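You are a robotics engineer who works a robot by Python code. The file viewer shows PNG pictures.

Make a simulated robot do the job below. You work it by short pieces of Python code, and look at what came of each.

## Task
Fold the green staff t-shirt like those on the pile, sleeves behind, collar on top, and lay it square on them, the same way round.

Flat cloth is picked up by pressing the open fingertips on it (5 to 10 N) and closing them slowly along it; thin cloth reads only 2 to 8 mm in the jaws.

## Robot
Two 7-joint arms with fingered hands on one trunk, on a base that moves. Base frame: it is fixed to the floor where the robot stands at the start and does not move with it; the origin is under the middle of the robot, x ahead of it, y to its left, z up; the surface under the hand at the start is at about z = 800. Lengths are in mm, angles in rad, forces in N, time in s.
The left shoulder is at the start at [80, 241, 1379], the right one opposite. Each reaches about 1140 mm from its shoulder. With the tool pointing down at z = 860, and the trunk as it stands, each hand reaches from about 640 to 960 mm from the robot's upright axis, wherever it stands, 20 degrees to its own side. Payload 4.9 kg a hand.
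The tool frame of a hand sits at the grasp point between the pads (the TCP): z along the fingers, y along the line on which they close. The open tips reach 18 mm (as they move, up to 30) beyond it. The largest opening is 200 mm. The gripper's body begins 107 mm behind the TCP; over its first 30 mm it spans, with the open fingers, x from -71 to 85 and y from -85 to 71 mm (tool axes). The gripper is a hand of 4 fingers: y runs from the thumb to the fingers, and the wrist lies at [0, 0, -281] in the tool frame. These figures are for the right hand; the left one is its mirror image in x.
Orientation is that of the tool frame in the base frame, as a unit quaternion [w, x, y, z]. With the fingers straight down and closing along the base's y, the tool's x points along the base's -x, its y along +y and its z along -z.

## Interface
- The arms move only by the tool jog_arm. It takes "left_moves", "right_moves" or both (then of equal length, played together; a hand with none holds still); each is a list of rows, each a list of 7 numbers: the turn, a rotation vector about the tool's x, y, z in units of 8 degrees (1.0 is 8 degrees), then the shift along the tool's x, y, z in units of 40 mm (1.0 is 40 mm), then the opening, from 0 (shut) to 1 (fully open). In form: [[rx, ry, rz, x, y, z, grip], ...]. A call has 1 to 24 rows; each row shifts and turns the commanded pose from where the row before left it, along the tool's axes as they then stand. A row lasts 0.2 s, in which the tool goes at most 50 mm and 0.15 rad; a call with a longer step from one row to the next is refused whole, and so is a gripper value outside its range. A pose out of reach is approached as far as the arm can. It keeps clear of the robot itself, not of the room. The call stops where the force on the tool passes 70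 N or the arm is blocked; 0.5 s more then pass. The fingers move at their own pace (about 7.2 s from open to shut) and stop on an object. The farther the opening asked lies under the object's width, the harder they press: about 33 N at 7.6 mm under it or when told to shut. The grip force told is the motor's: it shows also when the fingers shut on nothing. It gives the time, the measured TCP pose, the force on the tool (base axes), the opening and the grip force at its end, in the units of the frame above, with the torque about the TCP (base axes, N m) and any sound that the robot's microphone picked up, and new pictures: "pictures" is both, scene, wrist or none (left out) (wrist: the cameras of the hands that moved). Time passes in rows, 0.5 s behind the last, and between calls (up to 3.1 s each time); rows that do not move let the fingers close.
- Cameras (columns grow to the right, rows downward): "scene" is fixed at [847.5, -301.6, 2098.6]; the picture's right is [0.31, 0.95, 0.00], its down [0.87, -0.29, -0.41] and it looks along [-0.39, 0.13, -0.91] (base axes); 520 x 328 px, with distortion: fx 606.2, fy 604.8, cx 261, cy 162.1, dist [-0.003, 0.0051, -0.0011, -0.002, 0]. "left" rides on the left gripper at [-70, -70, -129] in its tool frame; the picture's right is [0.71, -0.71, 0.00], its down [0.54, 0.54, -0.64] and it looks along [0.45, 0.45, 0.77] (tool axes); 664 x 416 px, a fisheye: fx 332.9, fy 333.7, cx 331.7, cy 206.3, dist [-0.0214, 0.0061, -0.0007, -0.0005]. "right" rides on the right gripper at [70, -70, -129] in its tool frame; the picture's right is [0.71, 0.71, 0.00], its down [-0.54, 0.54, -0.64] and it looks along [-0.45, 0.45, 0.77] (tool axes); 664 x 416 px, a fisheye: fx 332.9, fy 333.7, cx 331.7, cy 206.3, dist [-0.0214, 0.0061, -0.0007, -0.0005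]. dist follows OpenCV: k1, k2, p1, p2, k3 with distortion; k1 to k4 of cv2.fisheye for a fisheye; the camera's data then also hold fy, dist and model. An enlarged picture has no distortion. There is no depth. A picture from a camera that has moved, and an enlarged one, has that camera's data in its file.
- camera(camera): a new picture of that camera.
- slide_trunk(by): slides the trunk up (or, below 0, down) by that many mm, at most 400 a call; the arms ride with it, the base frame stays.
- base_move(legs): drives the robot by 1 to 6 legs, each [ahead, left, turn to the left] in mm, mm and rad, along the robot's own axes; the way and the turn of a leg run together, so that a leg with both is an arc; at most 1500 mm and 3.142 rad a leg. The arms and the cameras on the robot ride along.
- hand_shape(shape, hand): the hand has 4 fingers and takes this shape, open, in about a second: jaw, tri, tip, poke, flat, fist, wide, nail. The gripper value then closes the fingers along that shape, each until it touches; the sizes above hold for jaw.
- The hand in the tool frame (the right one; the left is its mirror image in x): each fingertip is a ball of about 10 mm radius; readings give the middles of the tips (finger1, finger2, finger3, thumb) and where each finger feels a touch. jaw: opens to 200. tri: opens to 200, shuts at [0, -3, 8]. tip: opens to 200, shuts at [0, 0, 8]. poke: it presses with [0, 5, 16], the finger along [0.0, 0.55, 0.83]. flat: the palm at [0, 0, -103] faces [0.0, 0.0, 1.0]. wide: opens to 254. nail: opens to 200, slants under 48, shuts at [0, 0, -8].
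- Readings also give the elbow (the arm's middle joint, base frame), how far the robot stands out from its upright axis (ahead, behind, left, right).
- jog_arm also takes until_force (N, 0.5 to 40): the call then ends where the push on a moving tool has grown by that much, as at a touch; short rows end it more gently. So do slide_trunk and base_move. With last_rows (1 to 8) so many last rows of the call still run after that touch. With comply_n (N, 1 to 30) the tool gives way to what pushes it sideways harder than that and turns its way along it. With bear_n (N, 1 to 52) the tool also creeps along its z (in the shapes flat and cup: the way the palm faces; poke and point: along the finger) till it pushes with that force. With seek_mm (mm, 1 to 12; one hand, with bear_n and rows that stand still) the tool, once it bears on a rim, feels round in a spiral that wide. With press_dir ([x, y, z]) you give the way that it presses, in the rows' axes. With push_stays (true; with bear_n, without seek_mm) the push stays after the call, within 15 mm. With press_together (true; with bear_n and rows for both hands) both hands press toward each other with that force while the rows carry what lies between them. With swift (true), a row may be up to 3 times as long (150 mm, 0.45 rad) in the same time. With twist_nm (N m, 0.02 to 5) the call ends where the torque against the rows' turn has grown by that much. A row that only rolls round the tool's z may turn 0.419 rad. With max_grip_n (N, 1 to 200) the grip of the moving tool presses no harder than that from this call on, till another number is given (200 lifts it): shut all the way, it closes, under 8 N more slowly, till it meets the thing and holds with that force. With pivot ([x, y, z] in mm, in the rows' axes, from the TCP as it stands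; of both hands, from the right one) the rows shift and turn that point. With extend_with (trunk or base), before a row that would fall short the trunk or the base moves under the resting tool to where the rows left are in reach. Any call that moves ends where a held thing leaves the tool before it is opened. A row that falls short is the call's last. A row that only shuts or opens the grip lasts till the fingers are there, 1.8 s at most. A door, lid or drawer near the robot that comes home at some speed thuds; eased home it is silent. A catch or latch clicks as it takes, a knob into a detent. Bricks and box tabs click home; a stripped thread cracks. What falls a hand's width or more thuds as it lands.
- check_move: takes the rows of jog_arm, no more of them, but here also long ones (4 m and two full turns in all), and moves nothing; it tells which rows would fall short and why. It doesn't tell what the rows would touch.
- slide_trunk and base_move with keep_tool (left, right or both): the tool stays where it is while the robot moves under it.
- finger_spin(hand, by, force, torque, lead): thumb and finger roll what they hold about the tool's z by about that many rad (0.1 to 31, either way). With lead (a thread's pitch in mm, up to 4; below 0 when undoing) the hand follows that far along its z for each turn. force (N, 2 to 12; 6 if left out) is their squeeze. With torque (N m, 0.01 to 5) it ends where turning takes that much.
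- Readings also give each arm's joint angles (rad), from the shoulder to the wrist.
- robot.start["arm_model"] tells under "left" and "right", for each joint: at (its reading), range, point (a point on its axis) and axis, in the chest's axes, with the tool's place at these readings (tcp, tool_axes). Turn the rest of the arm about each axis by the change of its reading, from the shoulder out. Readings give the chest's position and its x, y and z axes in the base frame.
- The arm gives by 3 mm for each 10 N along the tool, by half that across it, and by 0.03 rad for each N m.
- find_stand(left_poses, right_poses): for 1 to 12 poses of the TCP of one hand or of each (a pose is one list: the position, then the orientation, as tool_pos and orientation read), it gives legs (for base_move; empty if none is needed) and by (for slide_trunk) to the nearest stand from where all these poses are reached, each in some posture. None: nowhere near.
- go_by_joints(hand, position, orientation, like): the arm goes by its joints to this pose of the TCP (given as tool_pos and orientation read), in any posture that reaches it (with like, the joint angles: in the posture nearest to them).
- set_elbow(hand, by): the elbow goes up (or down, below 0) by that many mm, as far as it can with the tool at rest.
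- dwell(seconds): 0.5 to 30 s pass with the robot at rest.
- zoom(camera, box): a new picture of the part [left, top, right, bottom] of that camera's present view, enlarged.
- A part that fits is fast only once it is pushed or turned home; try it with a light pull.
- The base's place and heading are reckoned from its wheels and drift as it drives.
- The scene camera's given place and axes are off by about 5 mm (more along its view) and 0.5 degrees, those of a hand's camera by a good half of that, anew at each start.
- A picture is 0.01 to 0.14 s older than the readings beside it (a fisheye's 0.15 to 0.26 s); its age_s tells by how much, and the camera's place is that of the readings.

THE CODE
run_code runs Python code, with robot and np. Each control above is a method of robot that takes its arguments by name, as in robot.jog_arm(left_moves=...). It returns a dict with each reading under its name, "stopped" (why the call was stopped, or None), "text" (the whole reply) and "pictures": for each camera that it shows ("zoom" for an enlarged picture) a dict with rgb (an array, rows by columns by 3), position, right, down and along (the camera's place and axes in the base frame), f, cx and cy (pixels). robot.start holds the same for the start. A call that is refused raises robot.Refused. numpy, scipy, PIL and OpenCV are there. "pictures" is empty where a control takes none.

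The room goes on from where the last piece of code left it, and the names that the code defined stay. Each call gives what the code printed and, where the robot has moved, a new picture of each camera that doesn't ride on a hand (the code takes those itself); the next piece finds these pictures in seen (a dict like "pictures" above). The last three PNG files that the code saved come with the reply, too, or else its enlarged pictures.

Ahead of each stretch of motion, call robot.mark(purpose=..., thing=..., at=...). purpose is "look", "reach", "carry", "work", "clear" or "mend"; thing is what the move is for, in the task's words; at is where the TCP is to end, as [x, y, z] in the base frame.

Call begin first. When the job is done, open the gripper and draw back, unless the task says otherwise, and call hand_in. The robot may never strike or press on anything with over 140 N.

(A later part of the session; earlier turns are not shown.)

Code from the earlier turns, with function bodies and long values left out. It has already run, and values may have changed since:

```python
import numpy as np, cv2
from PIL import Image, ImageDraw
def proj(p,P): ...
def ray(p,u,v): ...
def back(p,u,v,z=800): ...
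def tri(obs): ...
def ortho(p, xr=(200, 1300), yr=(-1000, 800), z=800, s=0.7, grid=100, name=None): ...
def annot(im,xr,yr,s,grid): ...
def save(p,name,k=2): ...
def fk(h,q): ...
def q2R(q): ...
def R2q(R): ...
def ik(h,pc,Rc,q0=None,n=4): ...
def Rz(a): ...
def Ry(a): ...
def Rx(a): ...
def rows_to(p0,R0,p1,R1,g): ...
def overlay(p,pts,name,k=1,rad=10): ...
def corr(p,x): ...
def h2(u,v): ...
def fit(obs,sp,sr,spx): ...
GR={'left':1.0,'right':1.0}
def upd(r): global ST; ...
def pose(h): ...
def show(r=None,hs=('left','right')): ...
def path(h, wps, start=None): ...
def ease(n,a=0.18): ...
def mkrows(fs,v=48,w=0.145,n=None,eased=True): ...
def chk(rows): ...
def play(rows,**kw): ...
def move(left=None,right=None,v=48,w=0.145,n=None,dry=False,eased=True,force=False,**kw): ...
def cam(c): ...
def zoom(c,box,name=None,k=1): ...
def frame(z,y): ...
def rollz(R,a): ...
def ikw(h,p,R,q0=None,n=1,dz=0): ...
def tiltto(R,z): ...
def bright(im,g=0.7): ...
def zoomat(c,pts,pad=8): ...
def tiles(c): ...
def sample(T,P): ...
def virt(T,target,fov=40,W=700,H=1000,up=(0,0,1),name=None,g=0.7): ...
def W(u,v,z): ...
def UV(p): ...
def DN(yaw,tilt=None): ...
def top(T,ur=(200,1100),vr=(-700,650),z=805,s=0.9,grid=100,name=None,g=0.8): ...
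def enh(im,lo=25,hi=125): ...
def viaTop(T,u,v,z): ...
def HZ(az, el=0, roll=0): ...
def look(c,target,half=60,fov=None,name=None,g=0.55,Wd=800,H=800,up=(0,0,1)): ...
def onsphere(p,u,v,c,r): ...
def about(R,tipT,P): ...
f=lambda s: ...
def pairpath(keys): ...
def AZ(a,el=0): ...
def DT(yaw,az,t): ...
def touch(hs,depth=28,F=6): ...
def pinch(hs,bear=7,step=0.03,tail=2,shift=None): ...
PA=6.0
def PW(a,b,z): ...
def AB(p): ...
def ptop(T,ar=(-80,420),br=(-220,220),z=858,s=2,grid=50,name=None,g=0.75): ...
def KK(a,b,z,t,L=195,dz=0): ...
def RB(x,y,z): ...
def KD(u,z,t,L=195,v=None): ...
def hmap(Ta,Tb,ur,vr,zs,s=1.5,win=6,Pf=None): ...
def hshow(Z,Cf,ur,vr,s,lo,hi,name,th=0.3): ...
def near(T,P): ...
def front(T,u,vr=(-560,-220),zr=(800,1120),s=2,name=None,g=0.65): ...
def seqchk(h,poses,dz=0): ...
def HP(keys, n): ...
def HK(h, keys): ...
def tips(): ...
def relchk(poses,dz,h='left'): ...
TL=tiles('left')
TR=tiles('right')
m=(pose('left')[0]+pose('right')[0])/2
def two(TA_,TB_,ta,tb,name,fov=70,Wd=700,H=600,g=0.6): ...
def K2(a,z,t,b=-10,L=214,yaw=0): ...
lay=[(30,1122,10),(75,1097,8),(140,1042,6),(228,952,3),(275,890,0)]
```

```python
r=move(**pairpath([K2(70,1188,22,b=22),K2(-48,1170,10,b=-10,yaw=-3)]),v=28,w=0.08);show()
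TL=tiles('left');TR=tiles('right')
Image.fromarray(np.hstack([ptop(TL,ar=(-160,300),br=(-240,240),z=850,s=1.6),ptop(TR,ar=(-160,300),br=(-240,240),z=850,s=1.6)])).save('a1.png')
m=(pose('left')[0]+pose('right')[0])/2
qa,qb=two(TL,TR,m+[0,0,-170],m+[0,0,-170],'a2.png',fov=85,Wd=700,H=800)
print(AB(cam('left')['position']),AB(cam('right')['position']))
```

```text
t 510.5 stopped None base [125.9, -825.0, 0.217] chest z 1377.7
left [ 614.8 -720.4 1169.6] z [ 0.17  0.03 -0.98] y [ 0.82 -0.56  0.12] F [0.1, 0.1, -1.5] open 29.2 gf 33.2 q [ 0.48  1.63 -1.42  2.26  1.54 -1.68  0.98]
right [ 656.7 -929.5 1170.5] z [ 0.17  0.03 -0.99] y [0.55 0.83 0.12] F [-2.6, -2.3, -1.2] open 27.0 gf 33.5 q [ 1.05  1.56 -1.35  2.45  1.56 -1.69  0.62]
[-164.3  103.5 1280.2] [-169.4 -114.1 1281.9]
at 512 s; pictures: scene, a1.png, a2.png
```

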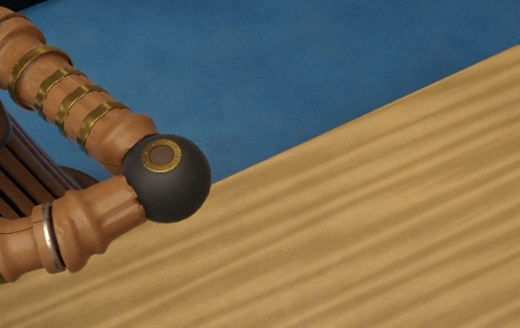

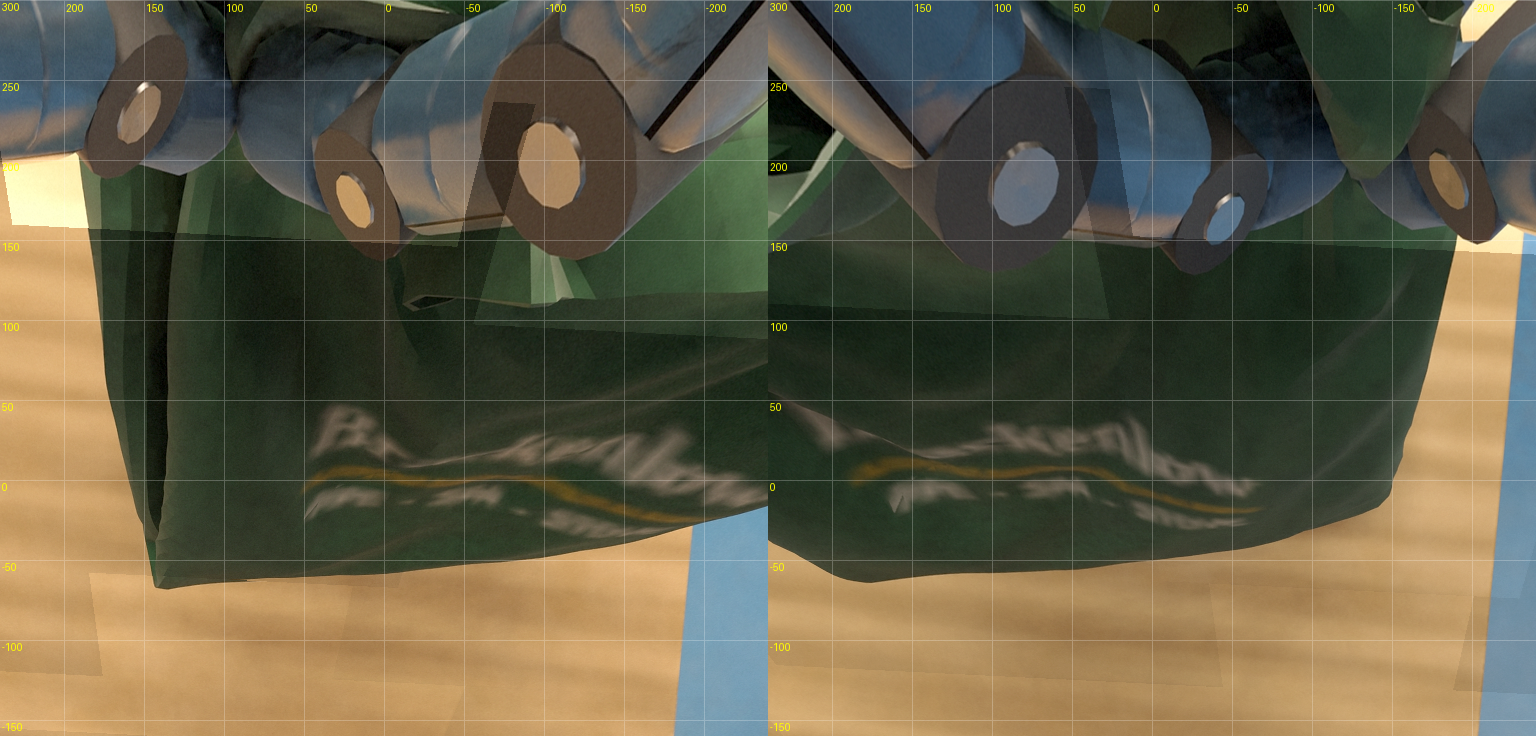

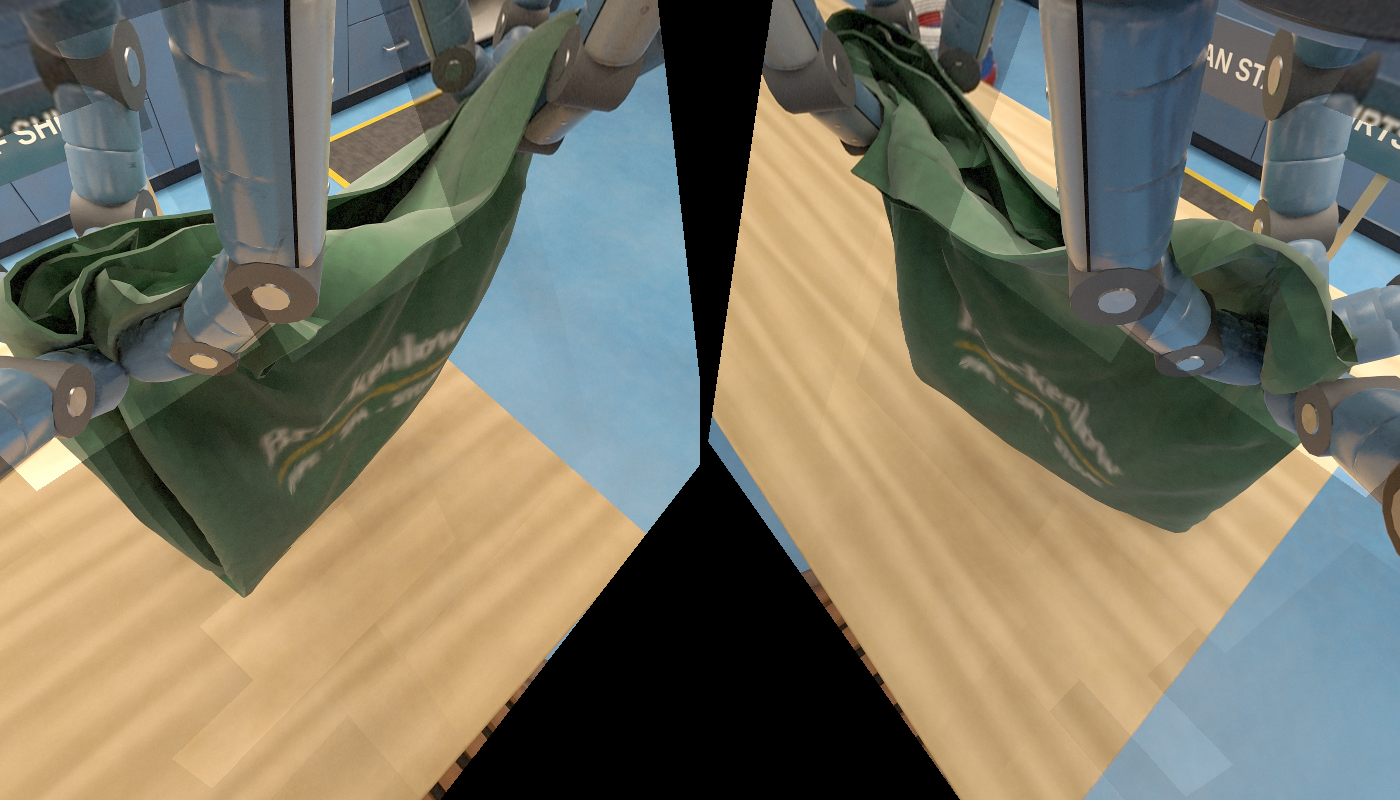

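```python
robot.mark(purpose='carry',thing='folded green t-shirt onto the pile',at=[float(x) for x in PW(280,-10,885)])
r=move(**pairpath([K2(-42,1132,10,yaw=-3),K2(20,1122,10,yaw=-3),K2(75,1093,8,yaw=-2),K2(138,1038,6,yaw=-1)]),v=22,w=0.08);show()
TL=tiles('left');TR=tiles('right')
Image.fromarray(np.hstack([ptop(TL,ar=(-80,300),br=(-220,220),z=856,s=1.7),ptop(TR,ar=(-80,300),br=(-220,220),z=856,s=1.7)])).save('a1.png')
m=(pose('left')[0]+pose('right')[0])/2
qa,qb=two(TL,TR,PW(60,0,900),PW(60,-20,900),'a2.png',fov=85,Wd=700,H=800)
print(AB(cam('left')['position']),AB(cam('right')['position']))
```

```text
t 516.3 stopped None base [125.9, -824.9, 0.217] chest z 1381.7
left [ 793.2 -675.8 1038.4] z [ 0.1   0.03 -0.99] y [ 0.85 -0.53  0.07] F [-0.1, 0.3, -1.2] open 29.2 gf 33.6 q [ 0.43  1.48 -1.62  1.74  1.36 -1.52  0.55]
right [ 842.2 -883.6 1039.2] z [ 0.11  0.03 -0.99] y [0.52 0.85 0.08] F [0.5, -1.1, -1.3] open 27.0 gf 33.2 q [ 0.85  1.43 -1.59  1.89  1.33 -1.53  0.23]
[  27.6   98.8 1157.3] [  28.7 -120.3 1157.4]
at 519 s; pictures: scene, a1.png, a2.png
```

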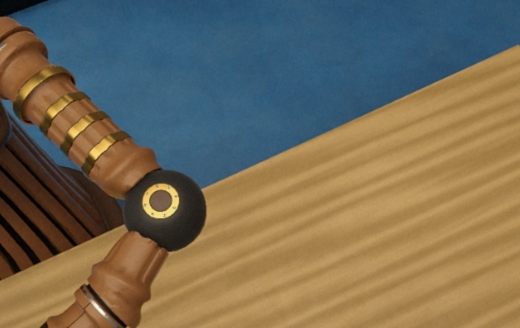

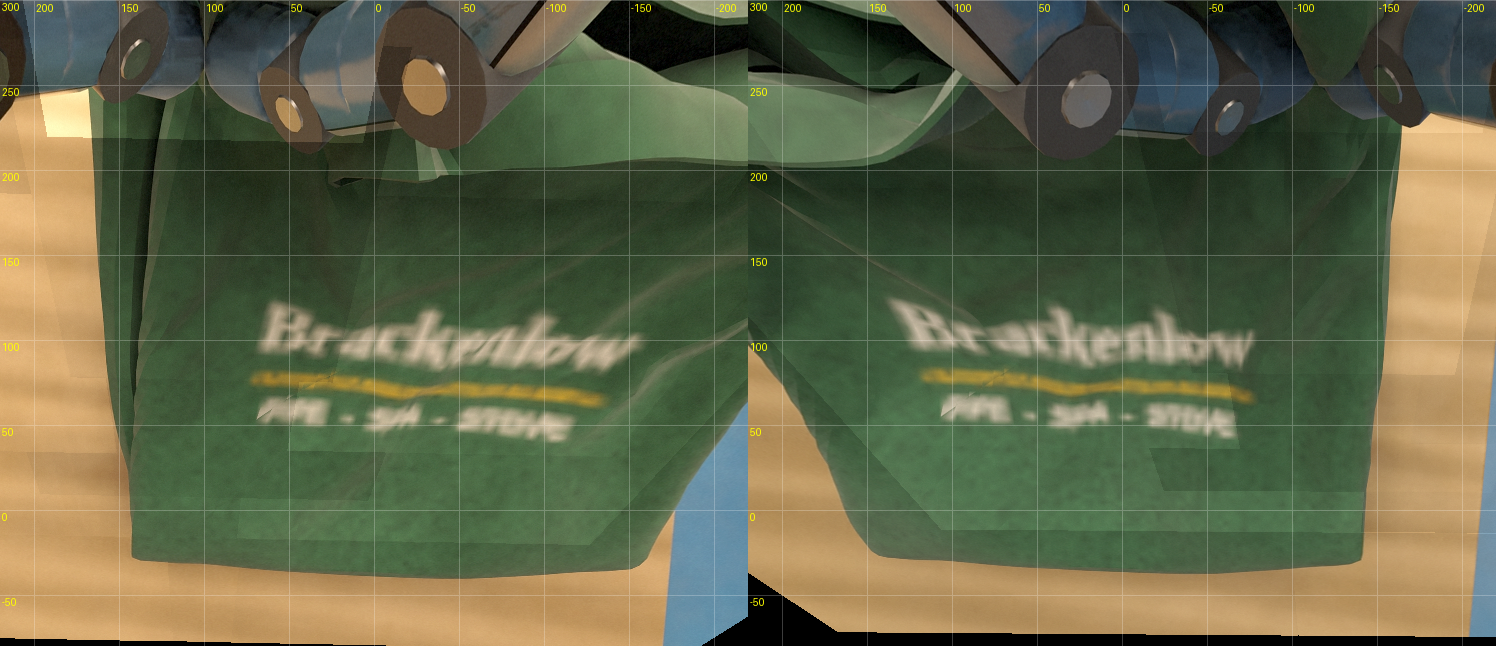

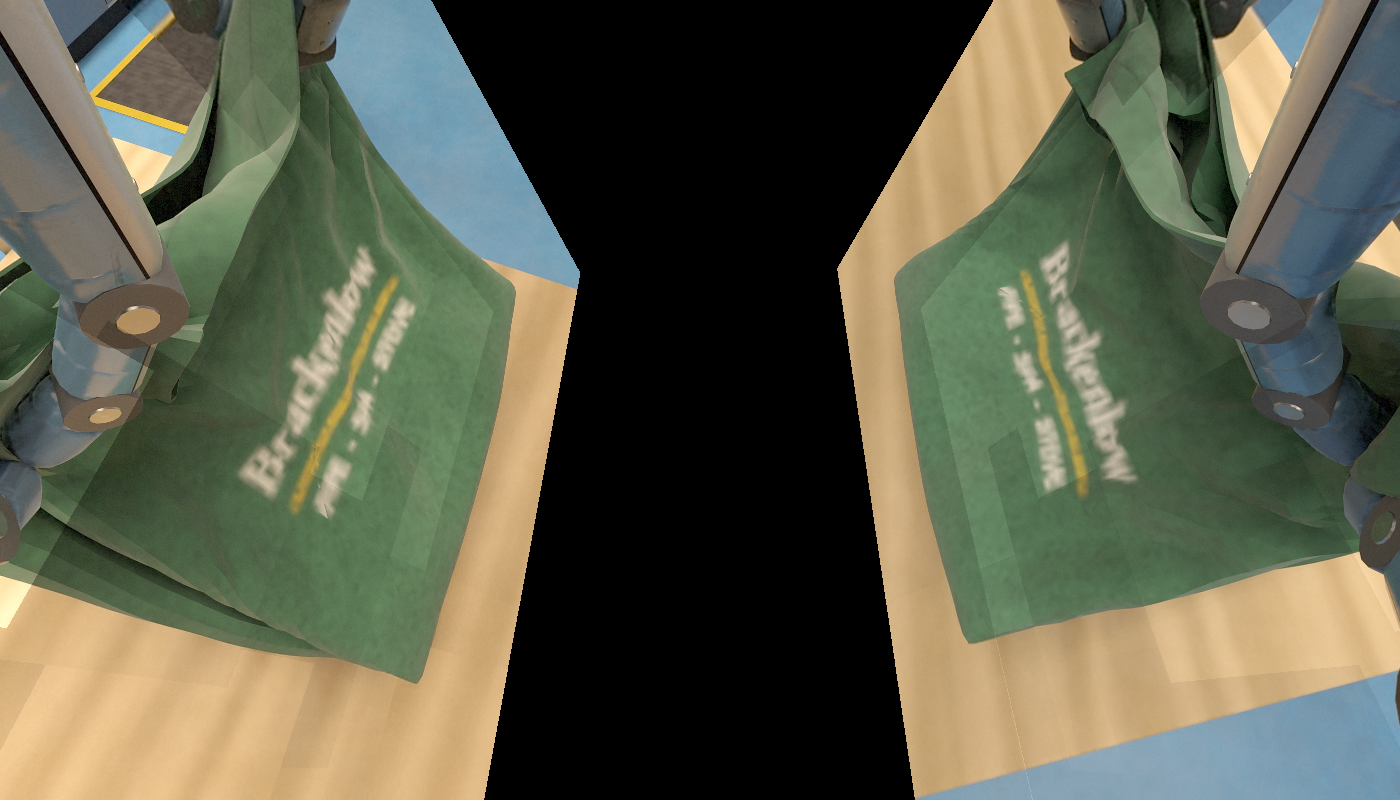

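```python
r=move(**pairpath([K2(175,1020,5,yaw=-0.5),K2(222,975,3,yaw=0)]),v=16,w=0.08);show()
TL=tiles('left');TR=tiles('right')
Image.fromarray(np.hstack([ptop(TL,ar=(-80,380),br=(-220,220),z=860,s=1.7),ptop(TR,ar=(-80,380),br=(-220,220),z=860,s=1.7)])).save('a1.png')
qa,qb=two(TL,TR,PW(150,0,900),PW(150,-20,900),'a2.png',fov=95,Wd=700,H=800)
print(AB(cam('left')['position']),AB(cam('right')['position']))
```

```text
t 521.4 stopped None base [125.9, -824.9, 0.217] chest z 1380.3
left [ 871.7 -655.5  975.3] z [ 0.05  0.01 -1.  ] y [ 0.86 -0.51  0.04] F [0.0, -0.5, -1.3] open 29.2 gf 32.8 q [ 0.34  1.41 -1.64  1.4   1.37 -1.45  0.33]
right [ 925.2 -863.2  974.8] z [ 0.05  0.01 -1.  ] y [0.51 0.86 0.04] F [-0.2, -1.7, -1.0] open 27.0 gf 33.0 q [ 0.69  1.38 -1.62  1.52  1.34 -1.48  0.03]
[ 115.    97.2 1099.6] [ 121.4 -122.1 1099.1]
at 521 s; pictures: scene, a1.png, a2.png
```

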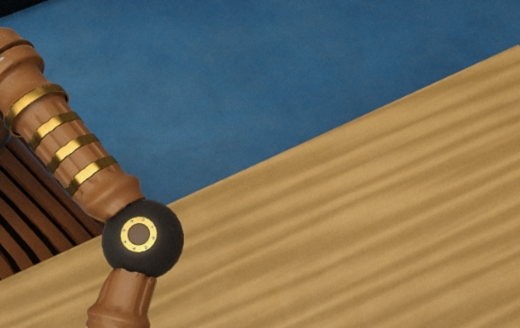

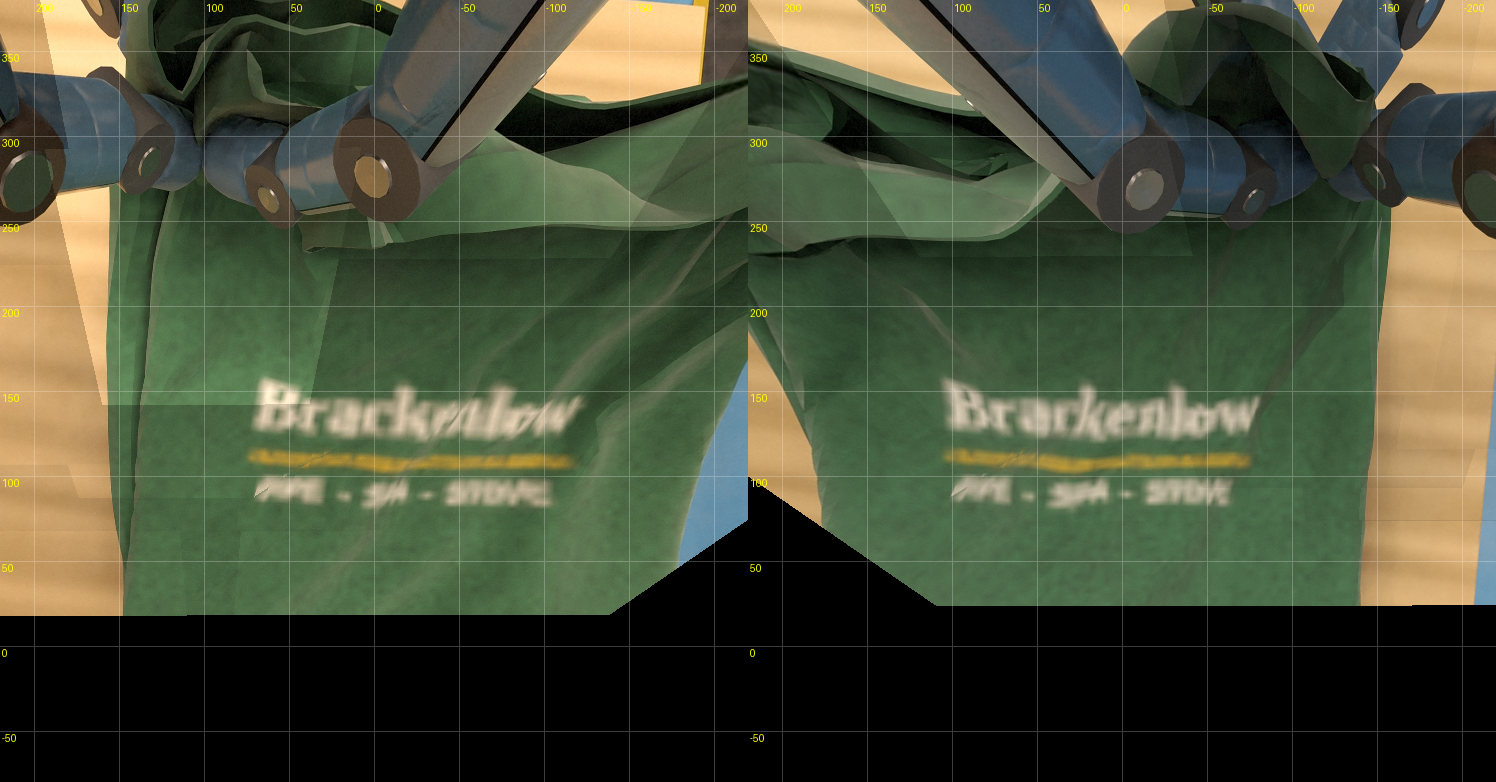

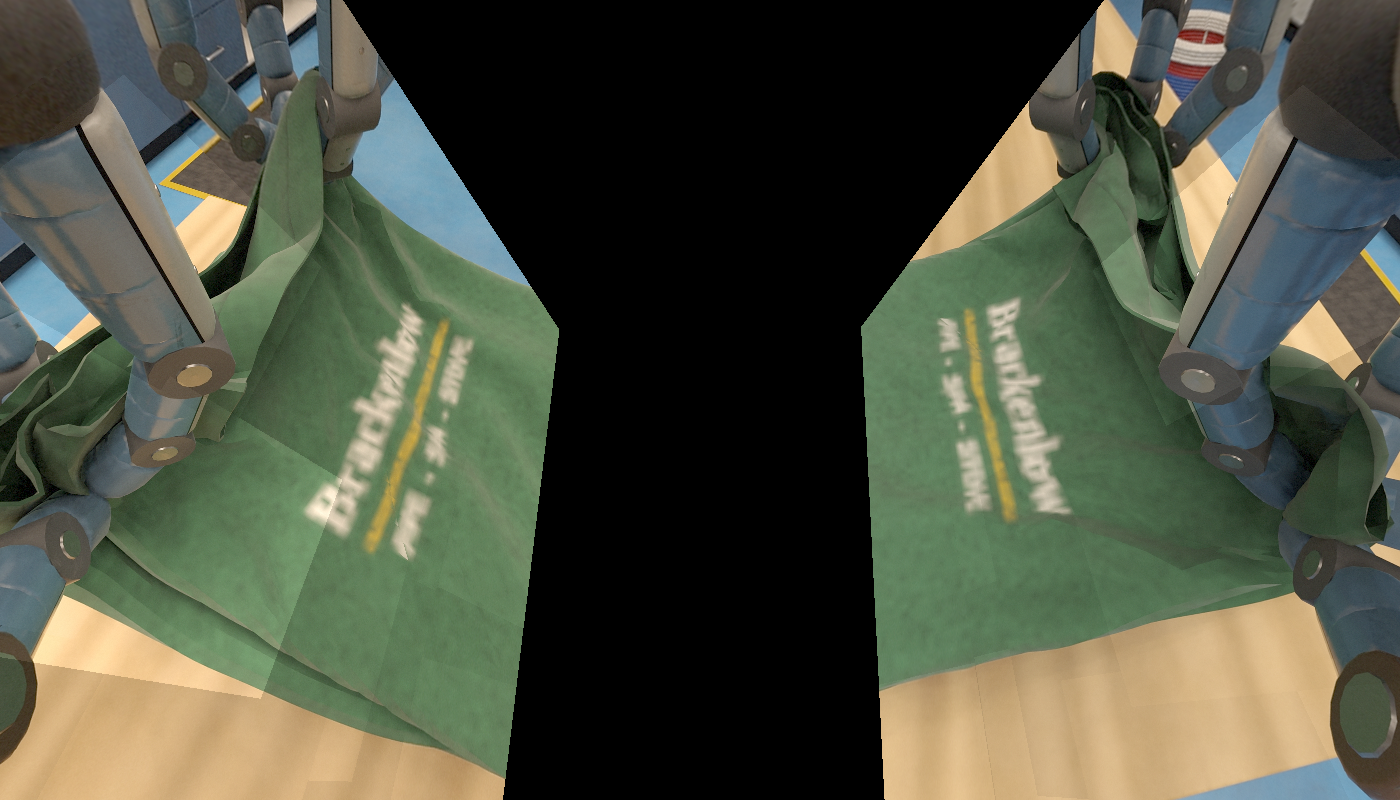

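```python
r=move(**pairpath([K2(254,930,0),K2(274,894,-3)]),v=14,w=0.08);show()
TL=tiles('left');TR=tiles('right')
Image.fromarray(np.hstack([ptop(TL,ar=(60,420),br=(-220,220),z=872,s=1.7),ptop(TR,ar=(60,420),br=(-220,220),z=872,s=1.7)])).save('a1.png')
qa,qb=two(TL,TR,PW(260,-20,880),PW(260,0,880),'a2.png',fov=80,Wd=700,H=700)
print(AB(cam('left')['position']),AB(cam('right')['position']))
```

```text
t 523.7 stopped None base [125.9, -824.9, 0.217] chest z 1380.0
left [ 923.1 -642.4  894. ] z [-0.05 -0.01 -1.  ] y [ 0.86 -0.51 -0.04] F [-1.9, -0.8, 0.5] open 29.2 gf 33.2 q [ 0.16  1.32 -1.63  0.93  1.44 -1.41  0.04]
right [ 974.8 -849.8  893.6] z [-0.05 -0.01 -1.  ] y [ 0.51  0.86 -0.04] F [-0.6, -2.2, 1.6] open 27.0 gf 33.0 q [ 0.49  1.3  -1.63  1.09  1.38 -1.44 -0.2 ]
[ 182.4   97.3 1029.3] [ 186.9 -121.4 1027.9]
at 529 s; pictures: scene, a1.png, a2.png
```

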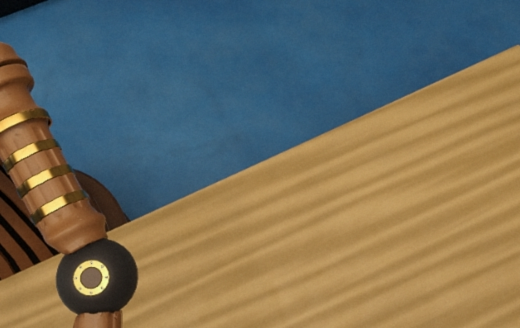

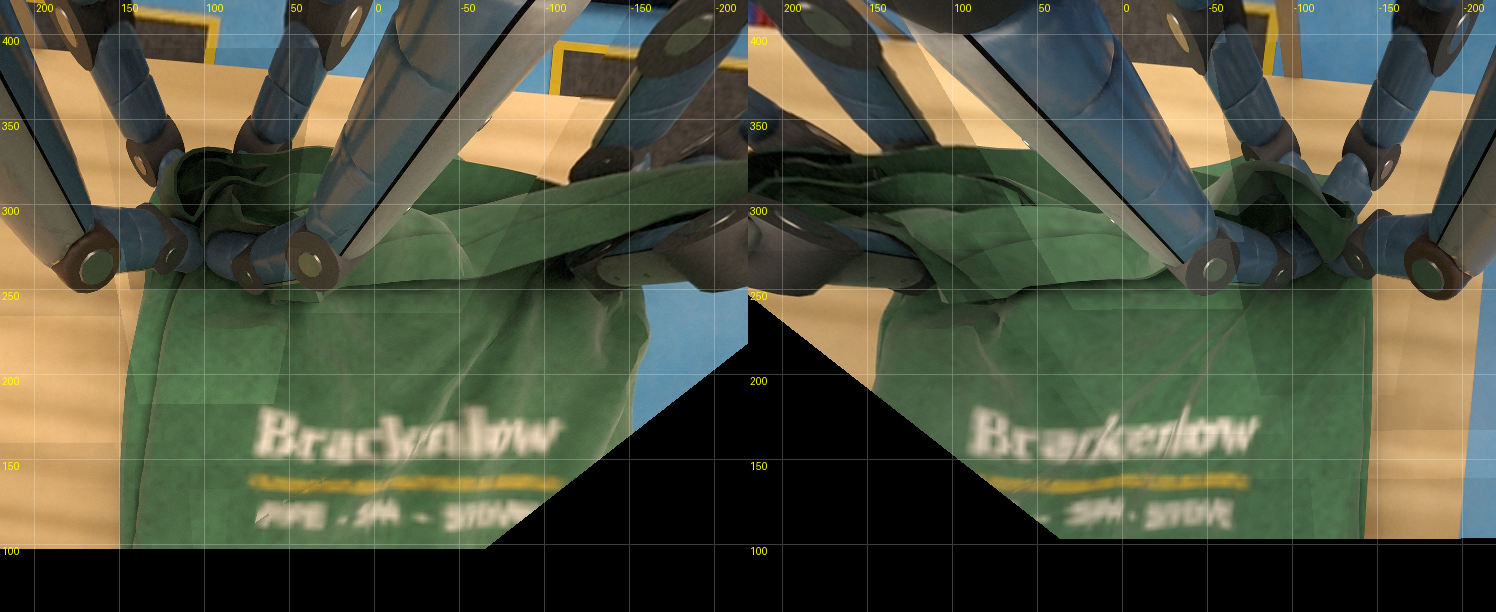

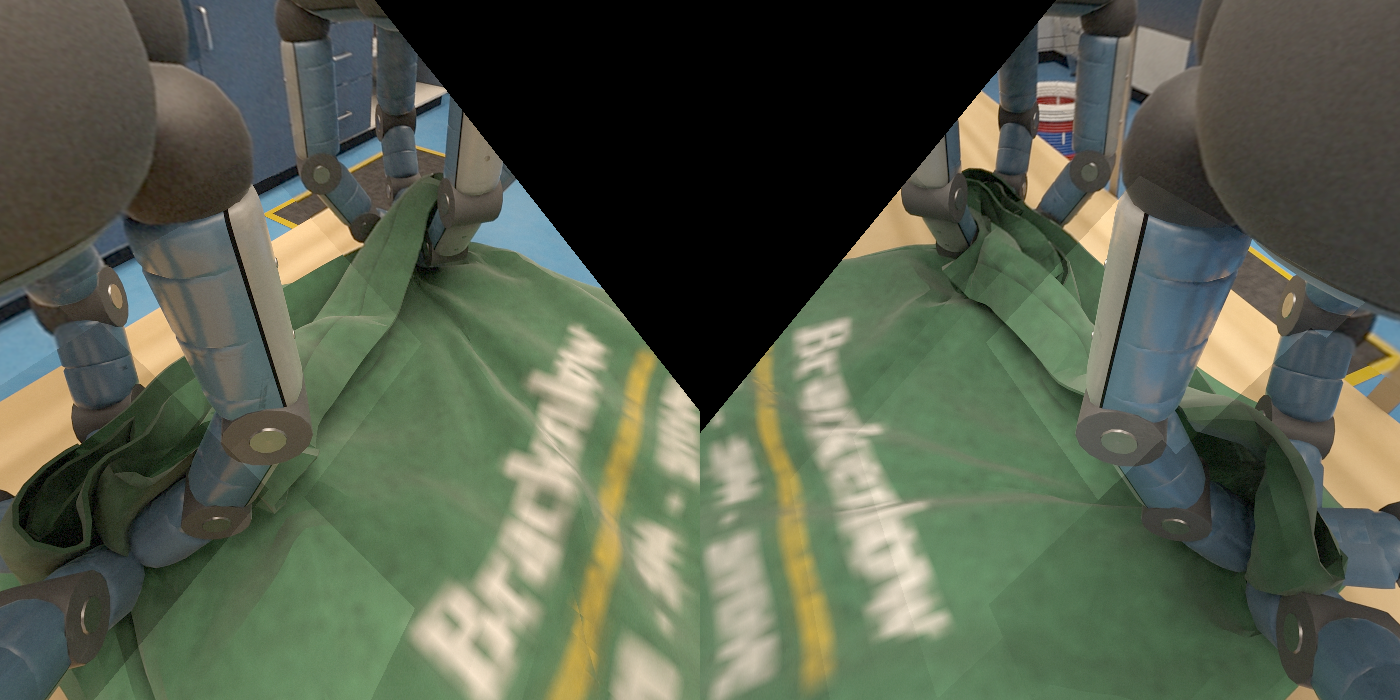

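```python
def PK(h,keys):
    # keys: (a,b,z,tilt,opening mm,rows) in the pile frame
    n=[k[5] for k in keys];t=np.r_[0,np.cumsum(n)]/sum(n);y=(-135 if h=='left' else -45)+PA
    f=path(h,[(PW(a,b,z),DT(y,PA,tl),o/200,t[i+1]) for i,(a,b,z,tl,o,_) in enumerate(keys)])
    gs=np.r_[GR[h] if GR[h]>0 else 0.14,[k[4]/200 for k in keys]]
    return (lambda s:(f(s)[0],f(s)[1],float(np.interp(s,t,gs))))
kl=[(283,97,895,-1,46,4),(325,97,895,5,60,4),(372,97,896,10,60,4)]
kr=[(283,-117,895,-1,46,4),(325,-113,895,5,60,4),(372,-110,896,10,60,4)]
print(move(left=PK('left',kl),right=PK('right',kr),n=12,eased=False,dry=True))
robot.mark(purpose='clear',thing='folded green t-shirt: let go and stroke the shoulders flat',at=[float(x) for x in PW(372,-7,896)])
r=move(left=PK('left',kl),right=PK('right',kr),n=12,eased=False);show()
TL=tiles('left');TR=tiles('right')
Image.fromarray(np.hstack([ptop(TL,ar=(140,440),br=(-220,220),z=875,s=1.7),ptop(TR,ar=(140,440),br=(-220,220),z=875,s=1.7)])).save('a1.png')
qa,qb=two(TL,TR,PW(300,0,880),PW(300,-10,880),'a2.png',fov=80,Wd=700,H=700)
```

```text
rows 12 ok
True
t 535.8 stopped None base [125.9, -824.9, 0.217] chest z 1380.0
left [1017.8 -618.9  895.2] z [ 0.16  0.05 -0.99] y [ 0.85 -0.51  0.11] F [-0.8, -0.4, -1.1] open 58.1 gf 0.0 q [ 0.04  1.32 -1.6   0.68  1.32 -1.23 -0.06]
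right [1069.6 -818.8  895.6] z [ 0.16  0.04 -0.99] y [0.5  0.86 0.12] F [-1.3, -3.4, 0.0] open 58.8 gf 0.1 q [ 0.38  1.31 -1.6   0.88  1.29 -1.23 -0.28]
at 536 s; pictures: scene, a1.png, a2.png
```

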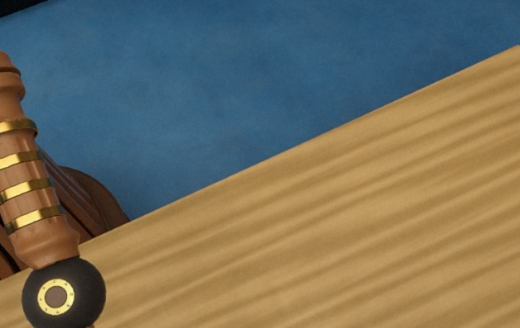

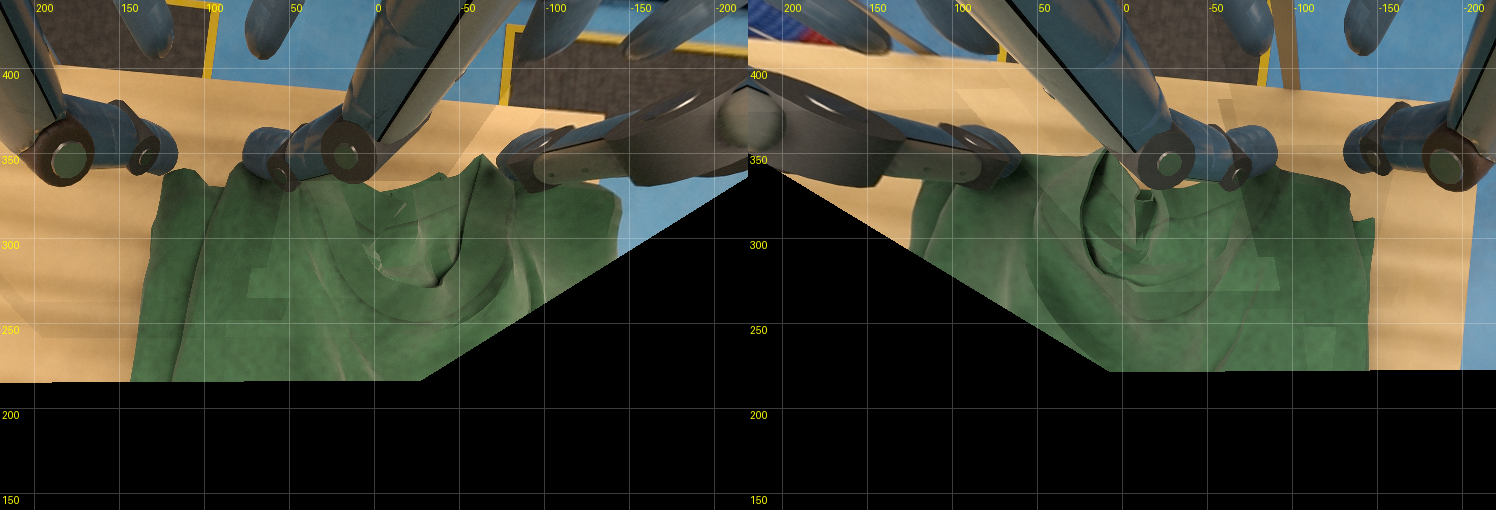

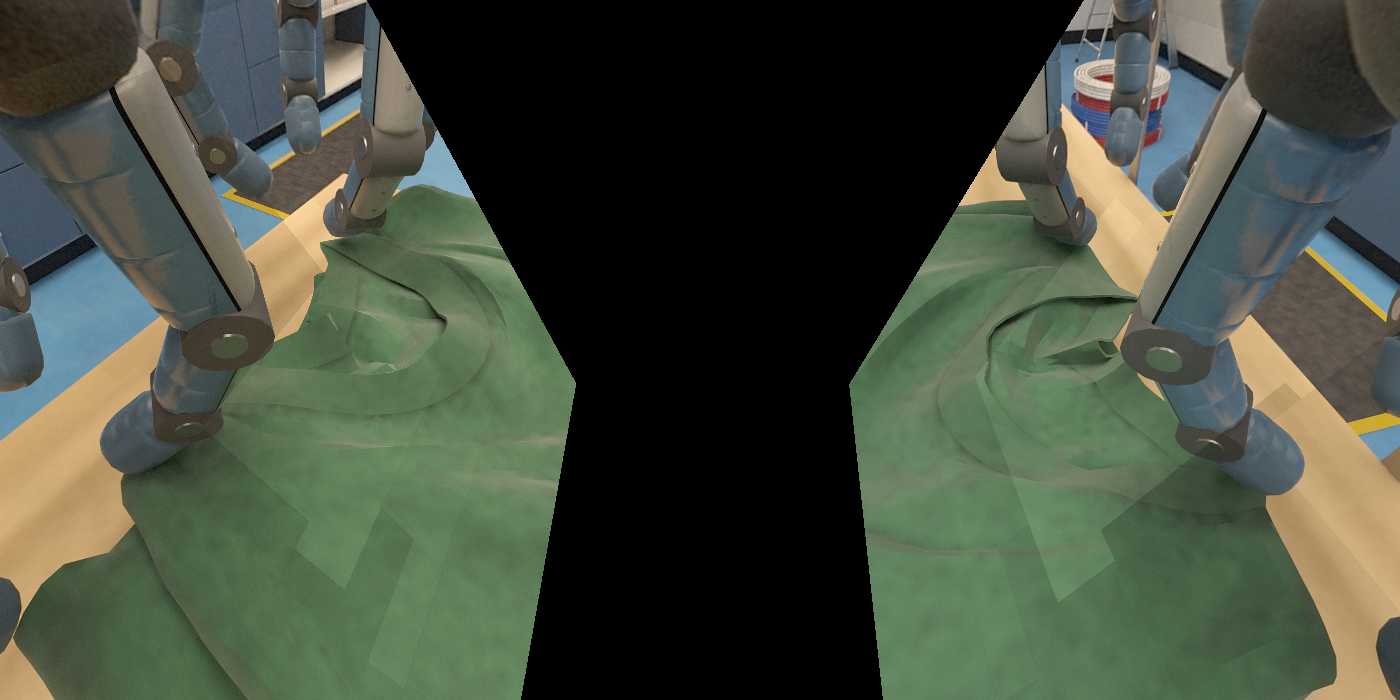

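```python
robot.mark(purpose='clear',thing='folded green t-shirt on the pile',at=[float(x) for x in PW(60,0,1120)])
r=move(left=[(PW(374,99,945),DT(-135+PA,PA,11),0.3),(PW(270,150,1060),DT(-135+PA,PA,6),0.3),(PW(70,190,1120),DT(-135+PA,PA,3),0.3)],
       right=[(PW(374,-112,945),DT(-45+PA,PA,11),0.3),(PW(270,-160,1060),DT(-45+PA,PA,6),0.3),(PW(70,-200,1120),DT(-45+PA,PA,3),0.3)],v=40);show()
TL=tiles('left');TR=tiles('right')
Image.fromarray(np.hstack([ptop(TL,ar=(-60,420),br=(-220,220),z=872,s=1.7),ptop(TR,ar=(-60,420),br=(-220,220),z=872,s=1.7)])).save('a1.png')
qa,qb=two(TL,TR,PW(160,20,850),PW(160,-20,850),'a2.png',fov=65,Wd=750,H=800)
print(AB(cam('left')['position']),AB(cam('right')['position']))
```

```text
t 539.7 stopped None base [125.9, -824.9, 0.217] chest z 1379.7
left [ 700.2 -600.4 1118.3] z [ 0.06  0.01 -1.  ] y [ 0.86 -0.51  0.05] F [-1.1, 1.2, -1.5] open 58.1 gf 0.0 q [ 0.68  1.58 -1.52  2.03  1.53 -1.59  0.59]
right [ 798.5 -980.9 1120.9] z [ 0.05  0.01 -1.  ] y [0.51 0.86 0.04] F [0.3, -3.7, -1.1] open 58.8 gf 0.2 q [ 1.06  1.54 -1.49  2.03  1.53 -1.62  0.14]
[ -38.2  193.9 1242.2] [ -30.8 -205.1 1244.9]
at 540 s; pictures: scene, a1.png, a2.png
```

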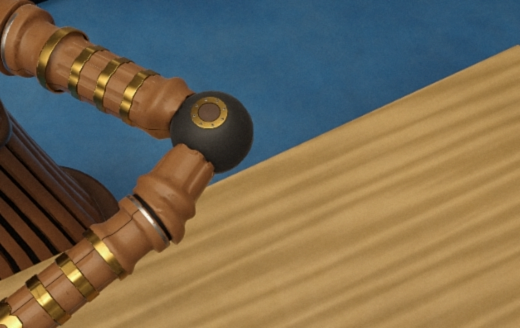

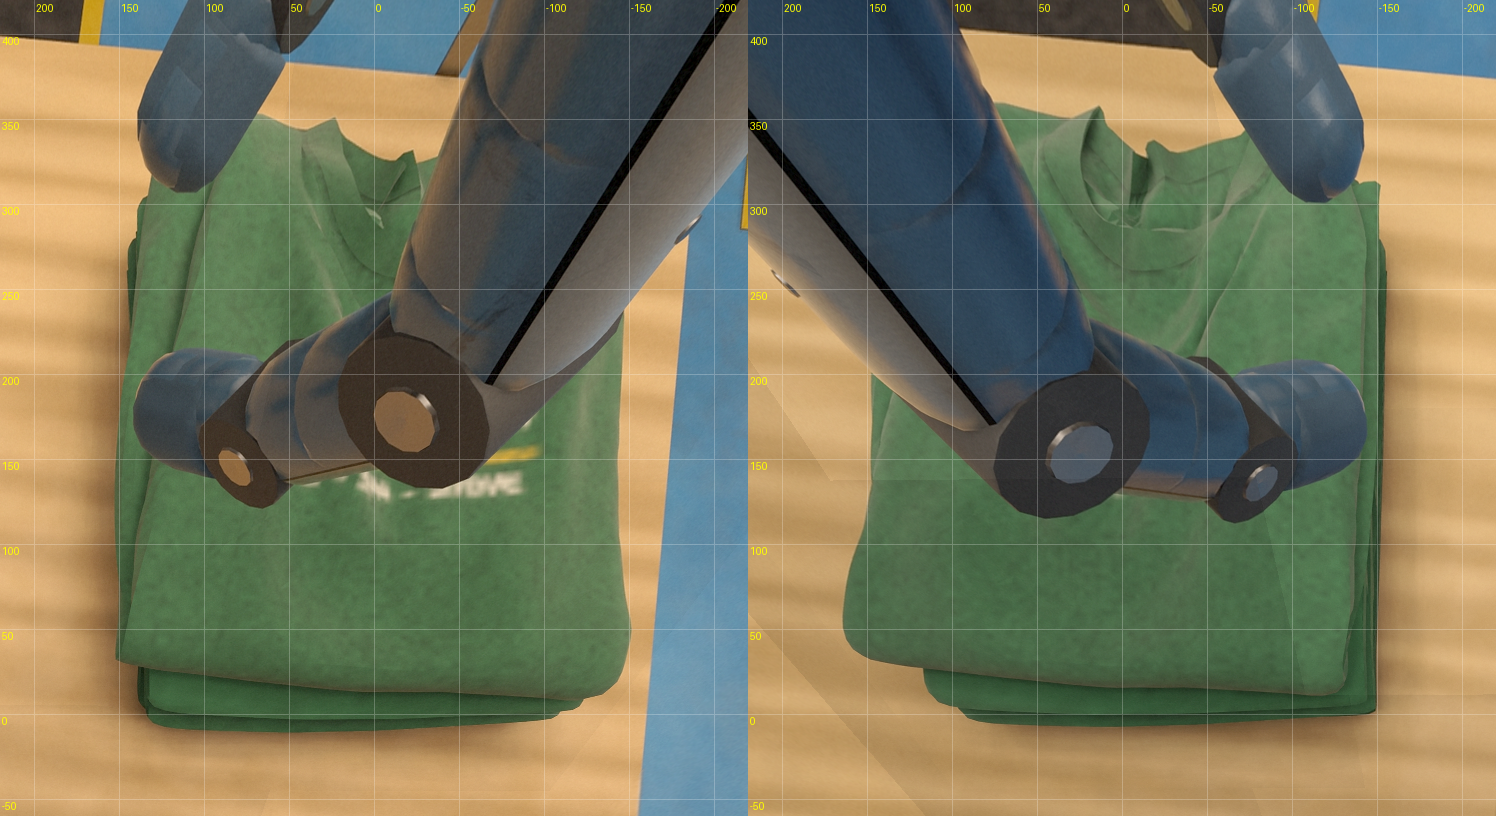

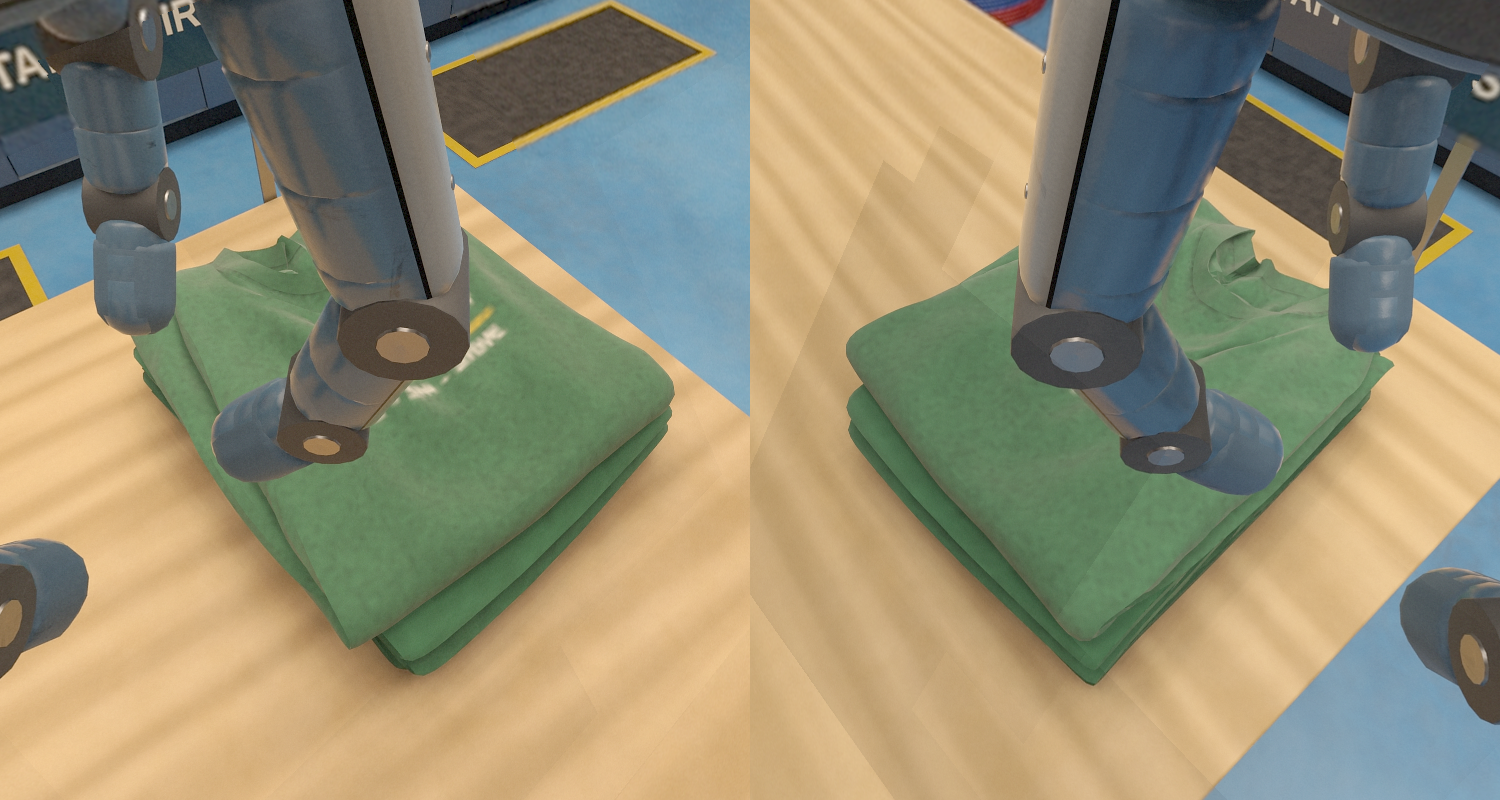

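```python
robot.mark(purpose='look',thing='folded green t-shirt on the pile',at=[float(x) for x in PW(65,0,1200)])
r=move(left=[(PW(65,130,1200),DT(-135+PA,PA,22),0.35)],right=[(PW(65,-140,1200),DT(-45+PA,PA,22),0.35)],v=30,w=0.1);show()
TL=tiles('left');TR=tiles('right')
Image.fromarray(np.hstack([ptop(TL,ar=(-40,400),br=(-200,200),z=872,s=1.9),ptop(TR,ar=(-40,400),br=(-200,200),z=872,s=1.9)])).save('a1.png')
qa,qb=two(TL,TR,PW(160,0,850),PW(160,0,850),'a2.png',fov=52,Wd=750,H=750)
print(AB(cam('left')['position']),AB(cam('right')['position']))
```

```text
t 541.1 stopped None base [125.9, -824.9, 0.217] chest z 1378.3
left [ 713.2 -662.6 1199.7] z [ 0.36  0.09 -0.93] y [ 0.81 -0.52  0.26] F [-1.1, 0.2, -2.4] open 67.3 gf 0.0 q [ 0.57  1.72 -1.45  2.17  1.38 -1.62  0.85]
right [ 779.5 -923.2 1200.3] z [ 0.36  0.09 -0.93] y [0.46 0.85 0.26] F [-0.9, -4.0, -1.8] open 68.5 gf 0.1 q [ 1.06  1.6  -1.36  2.28  1.37 -1.57  0.39]
[ -74.2  129.5 1284.1] [ -69.4 -144.9 1285.9]
at 541 s; pictures: scene, a1.png, a2.png
```

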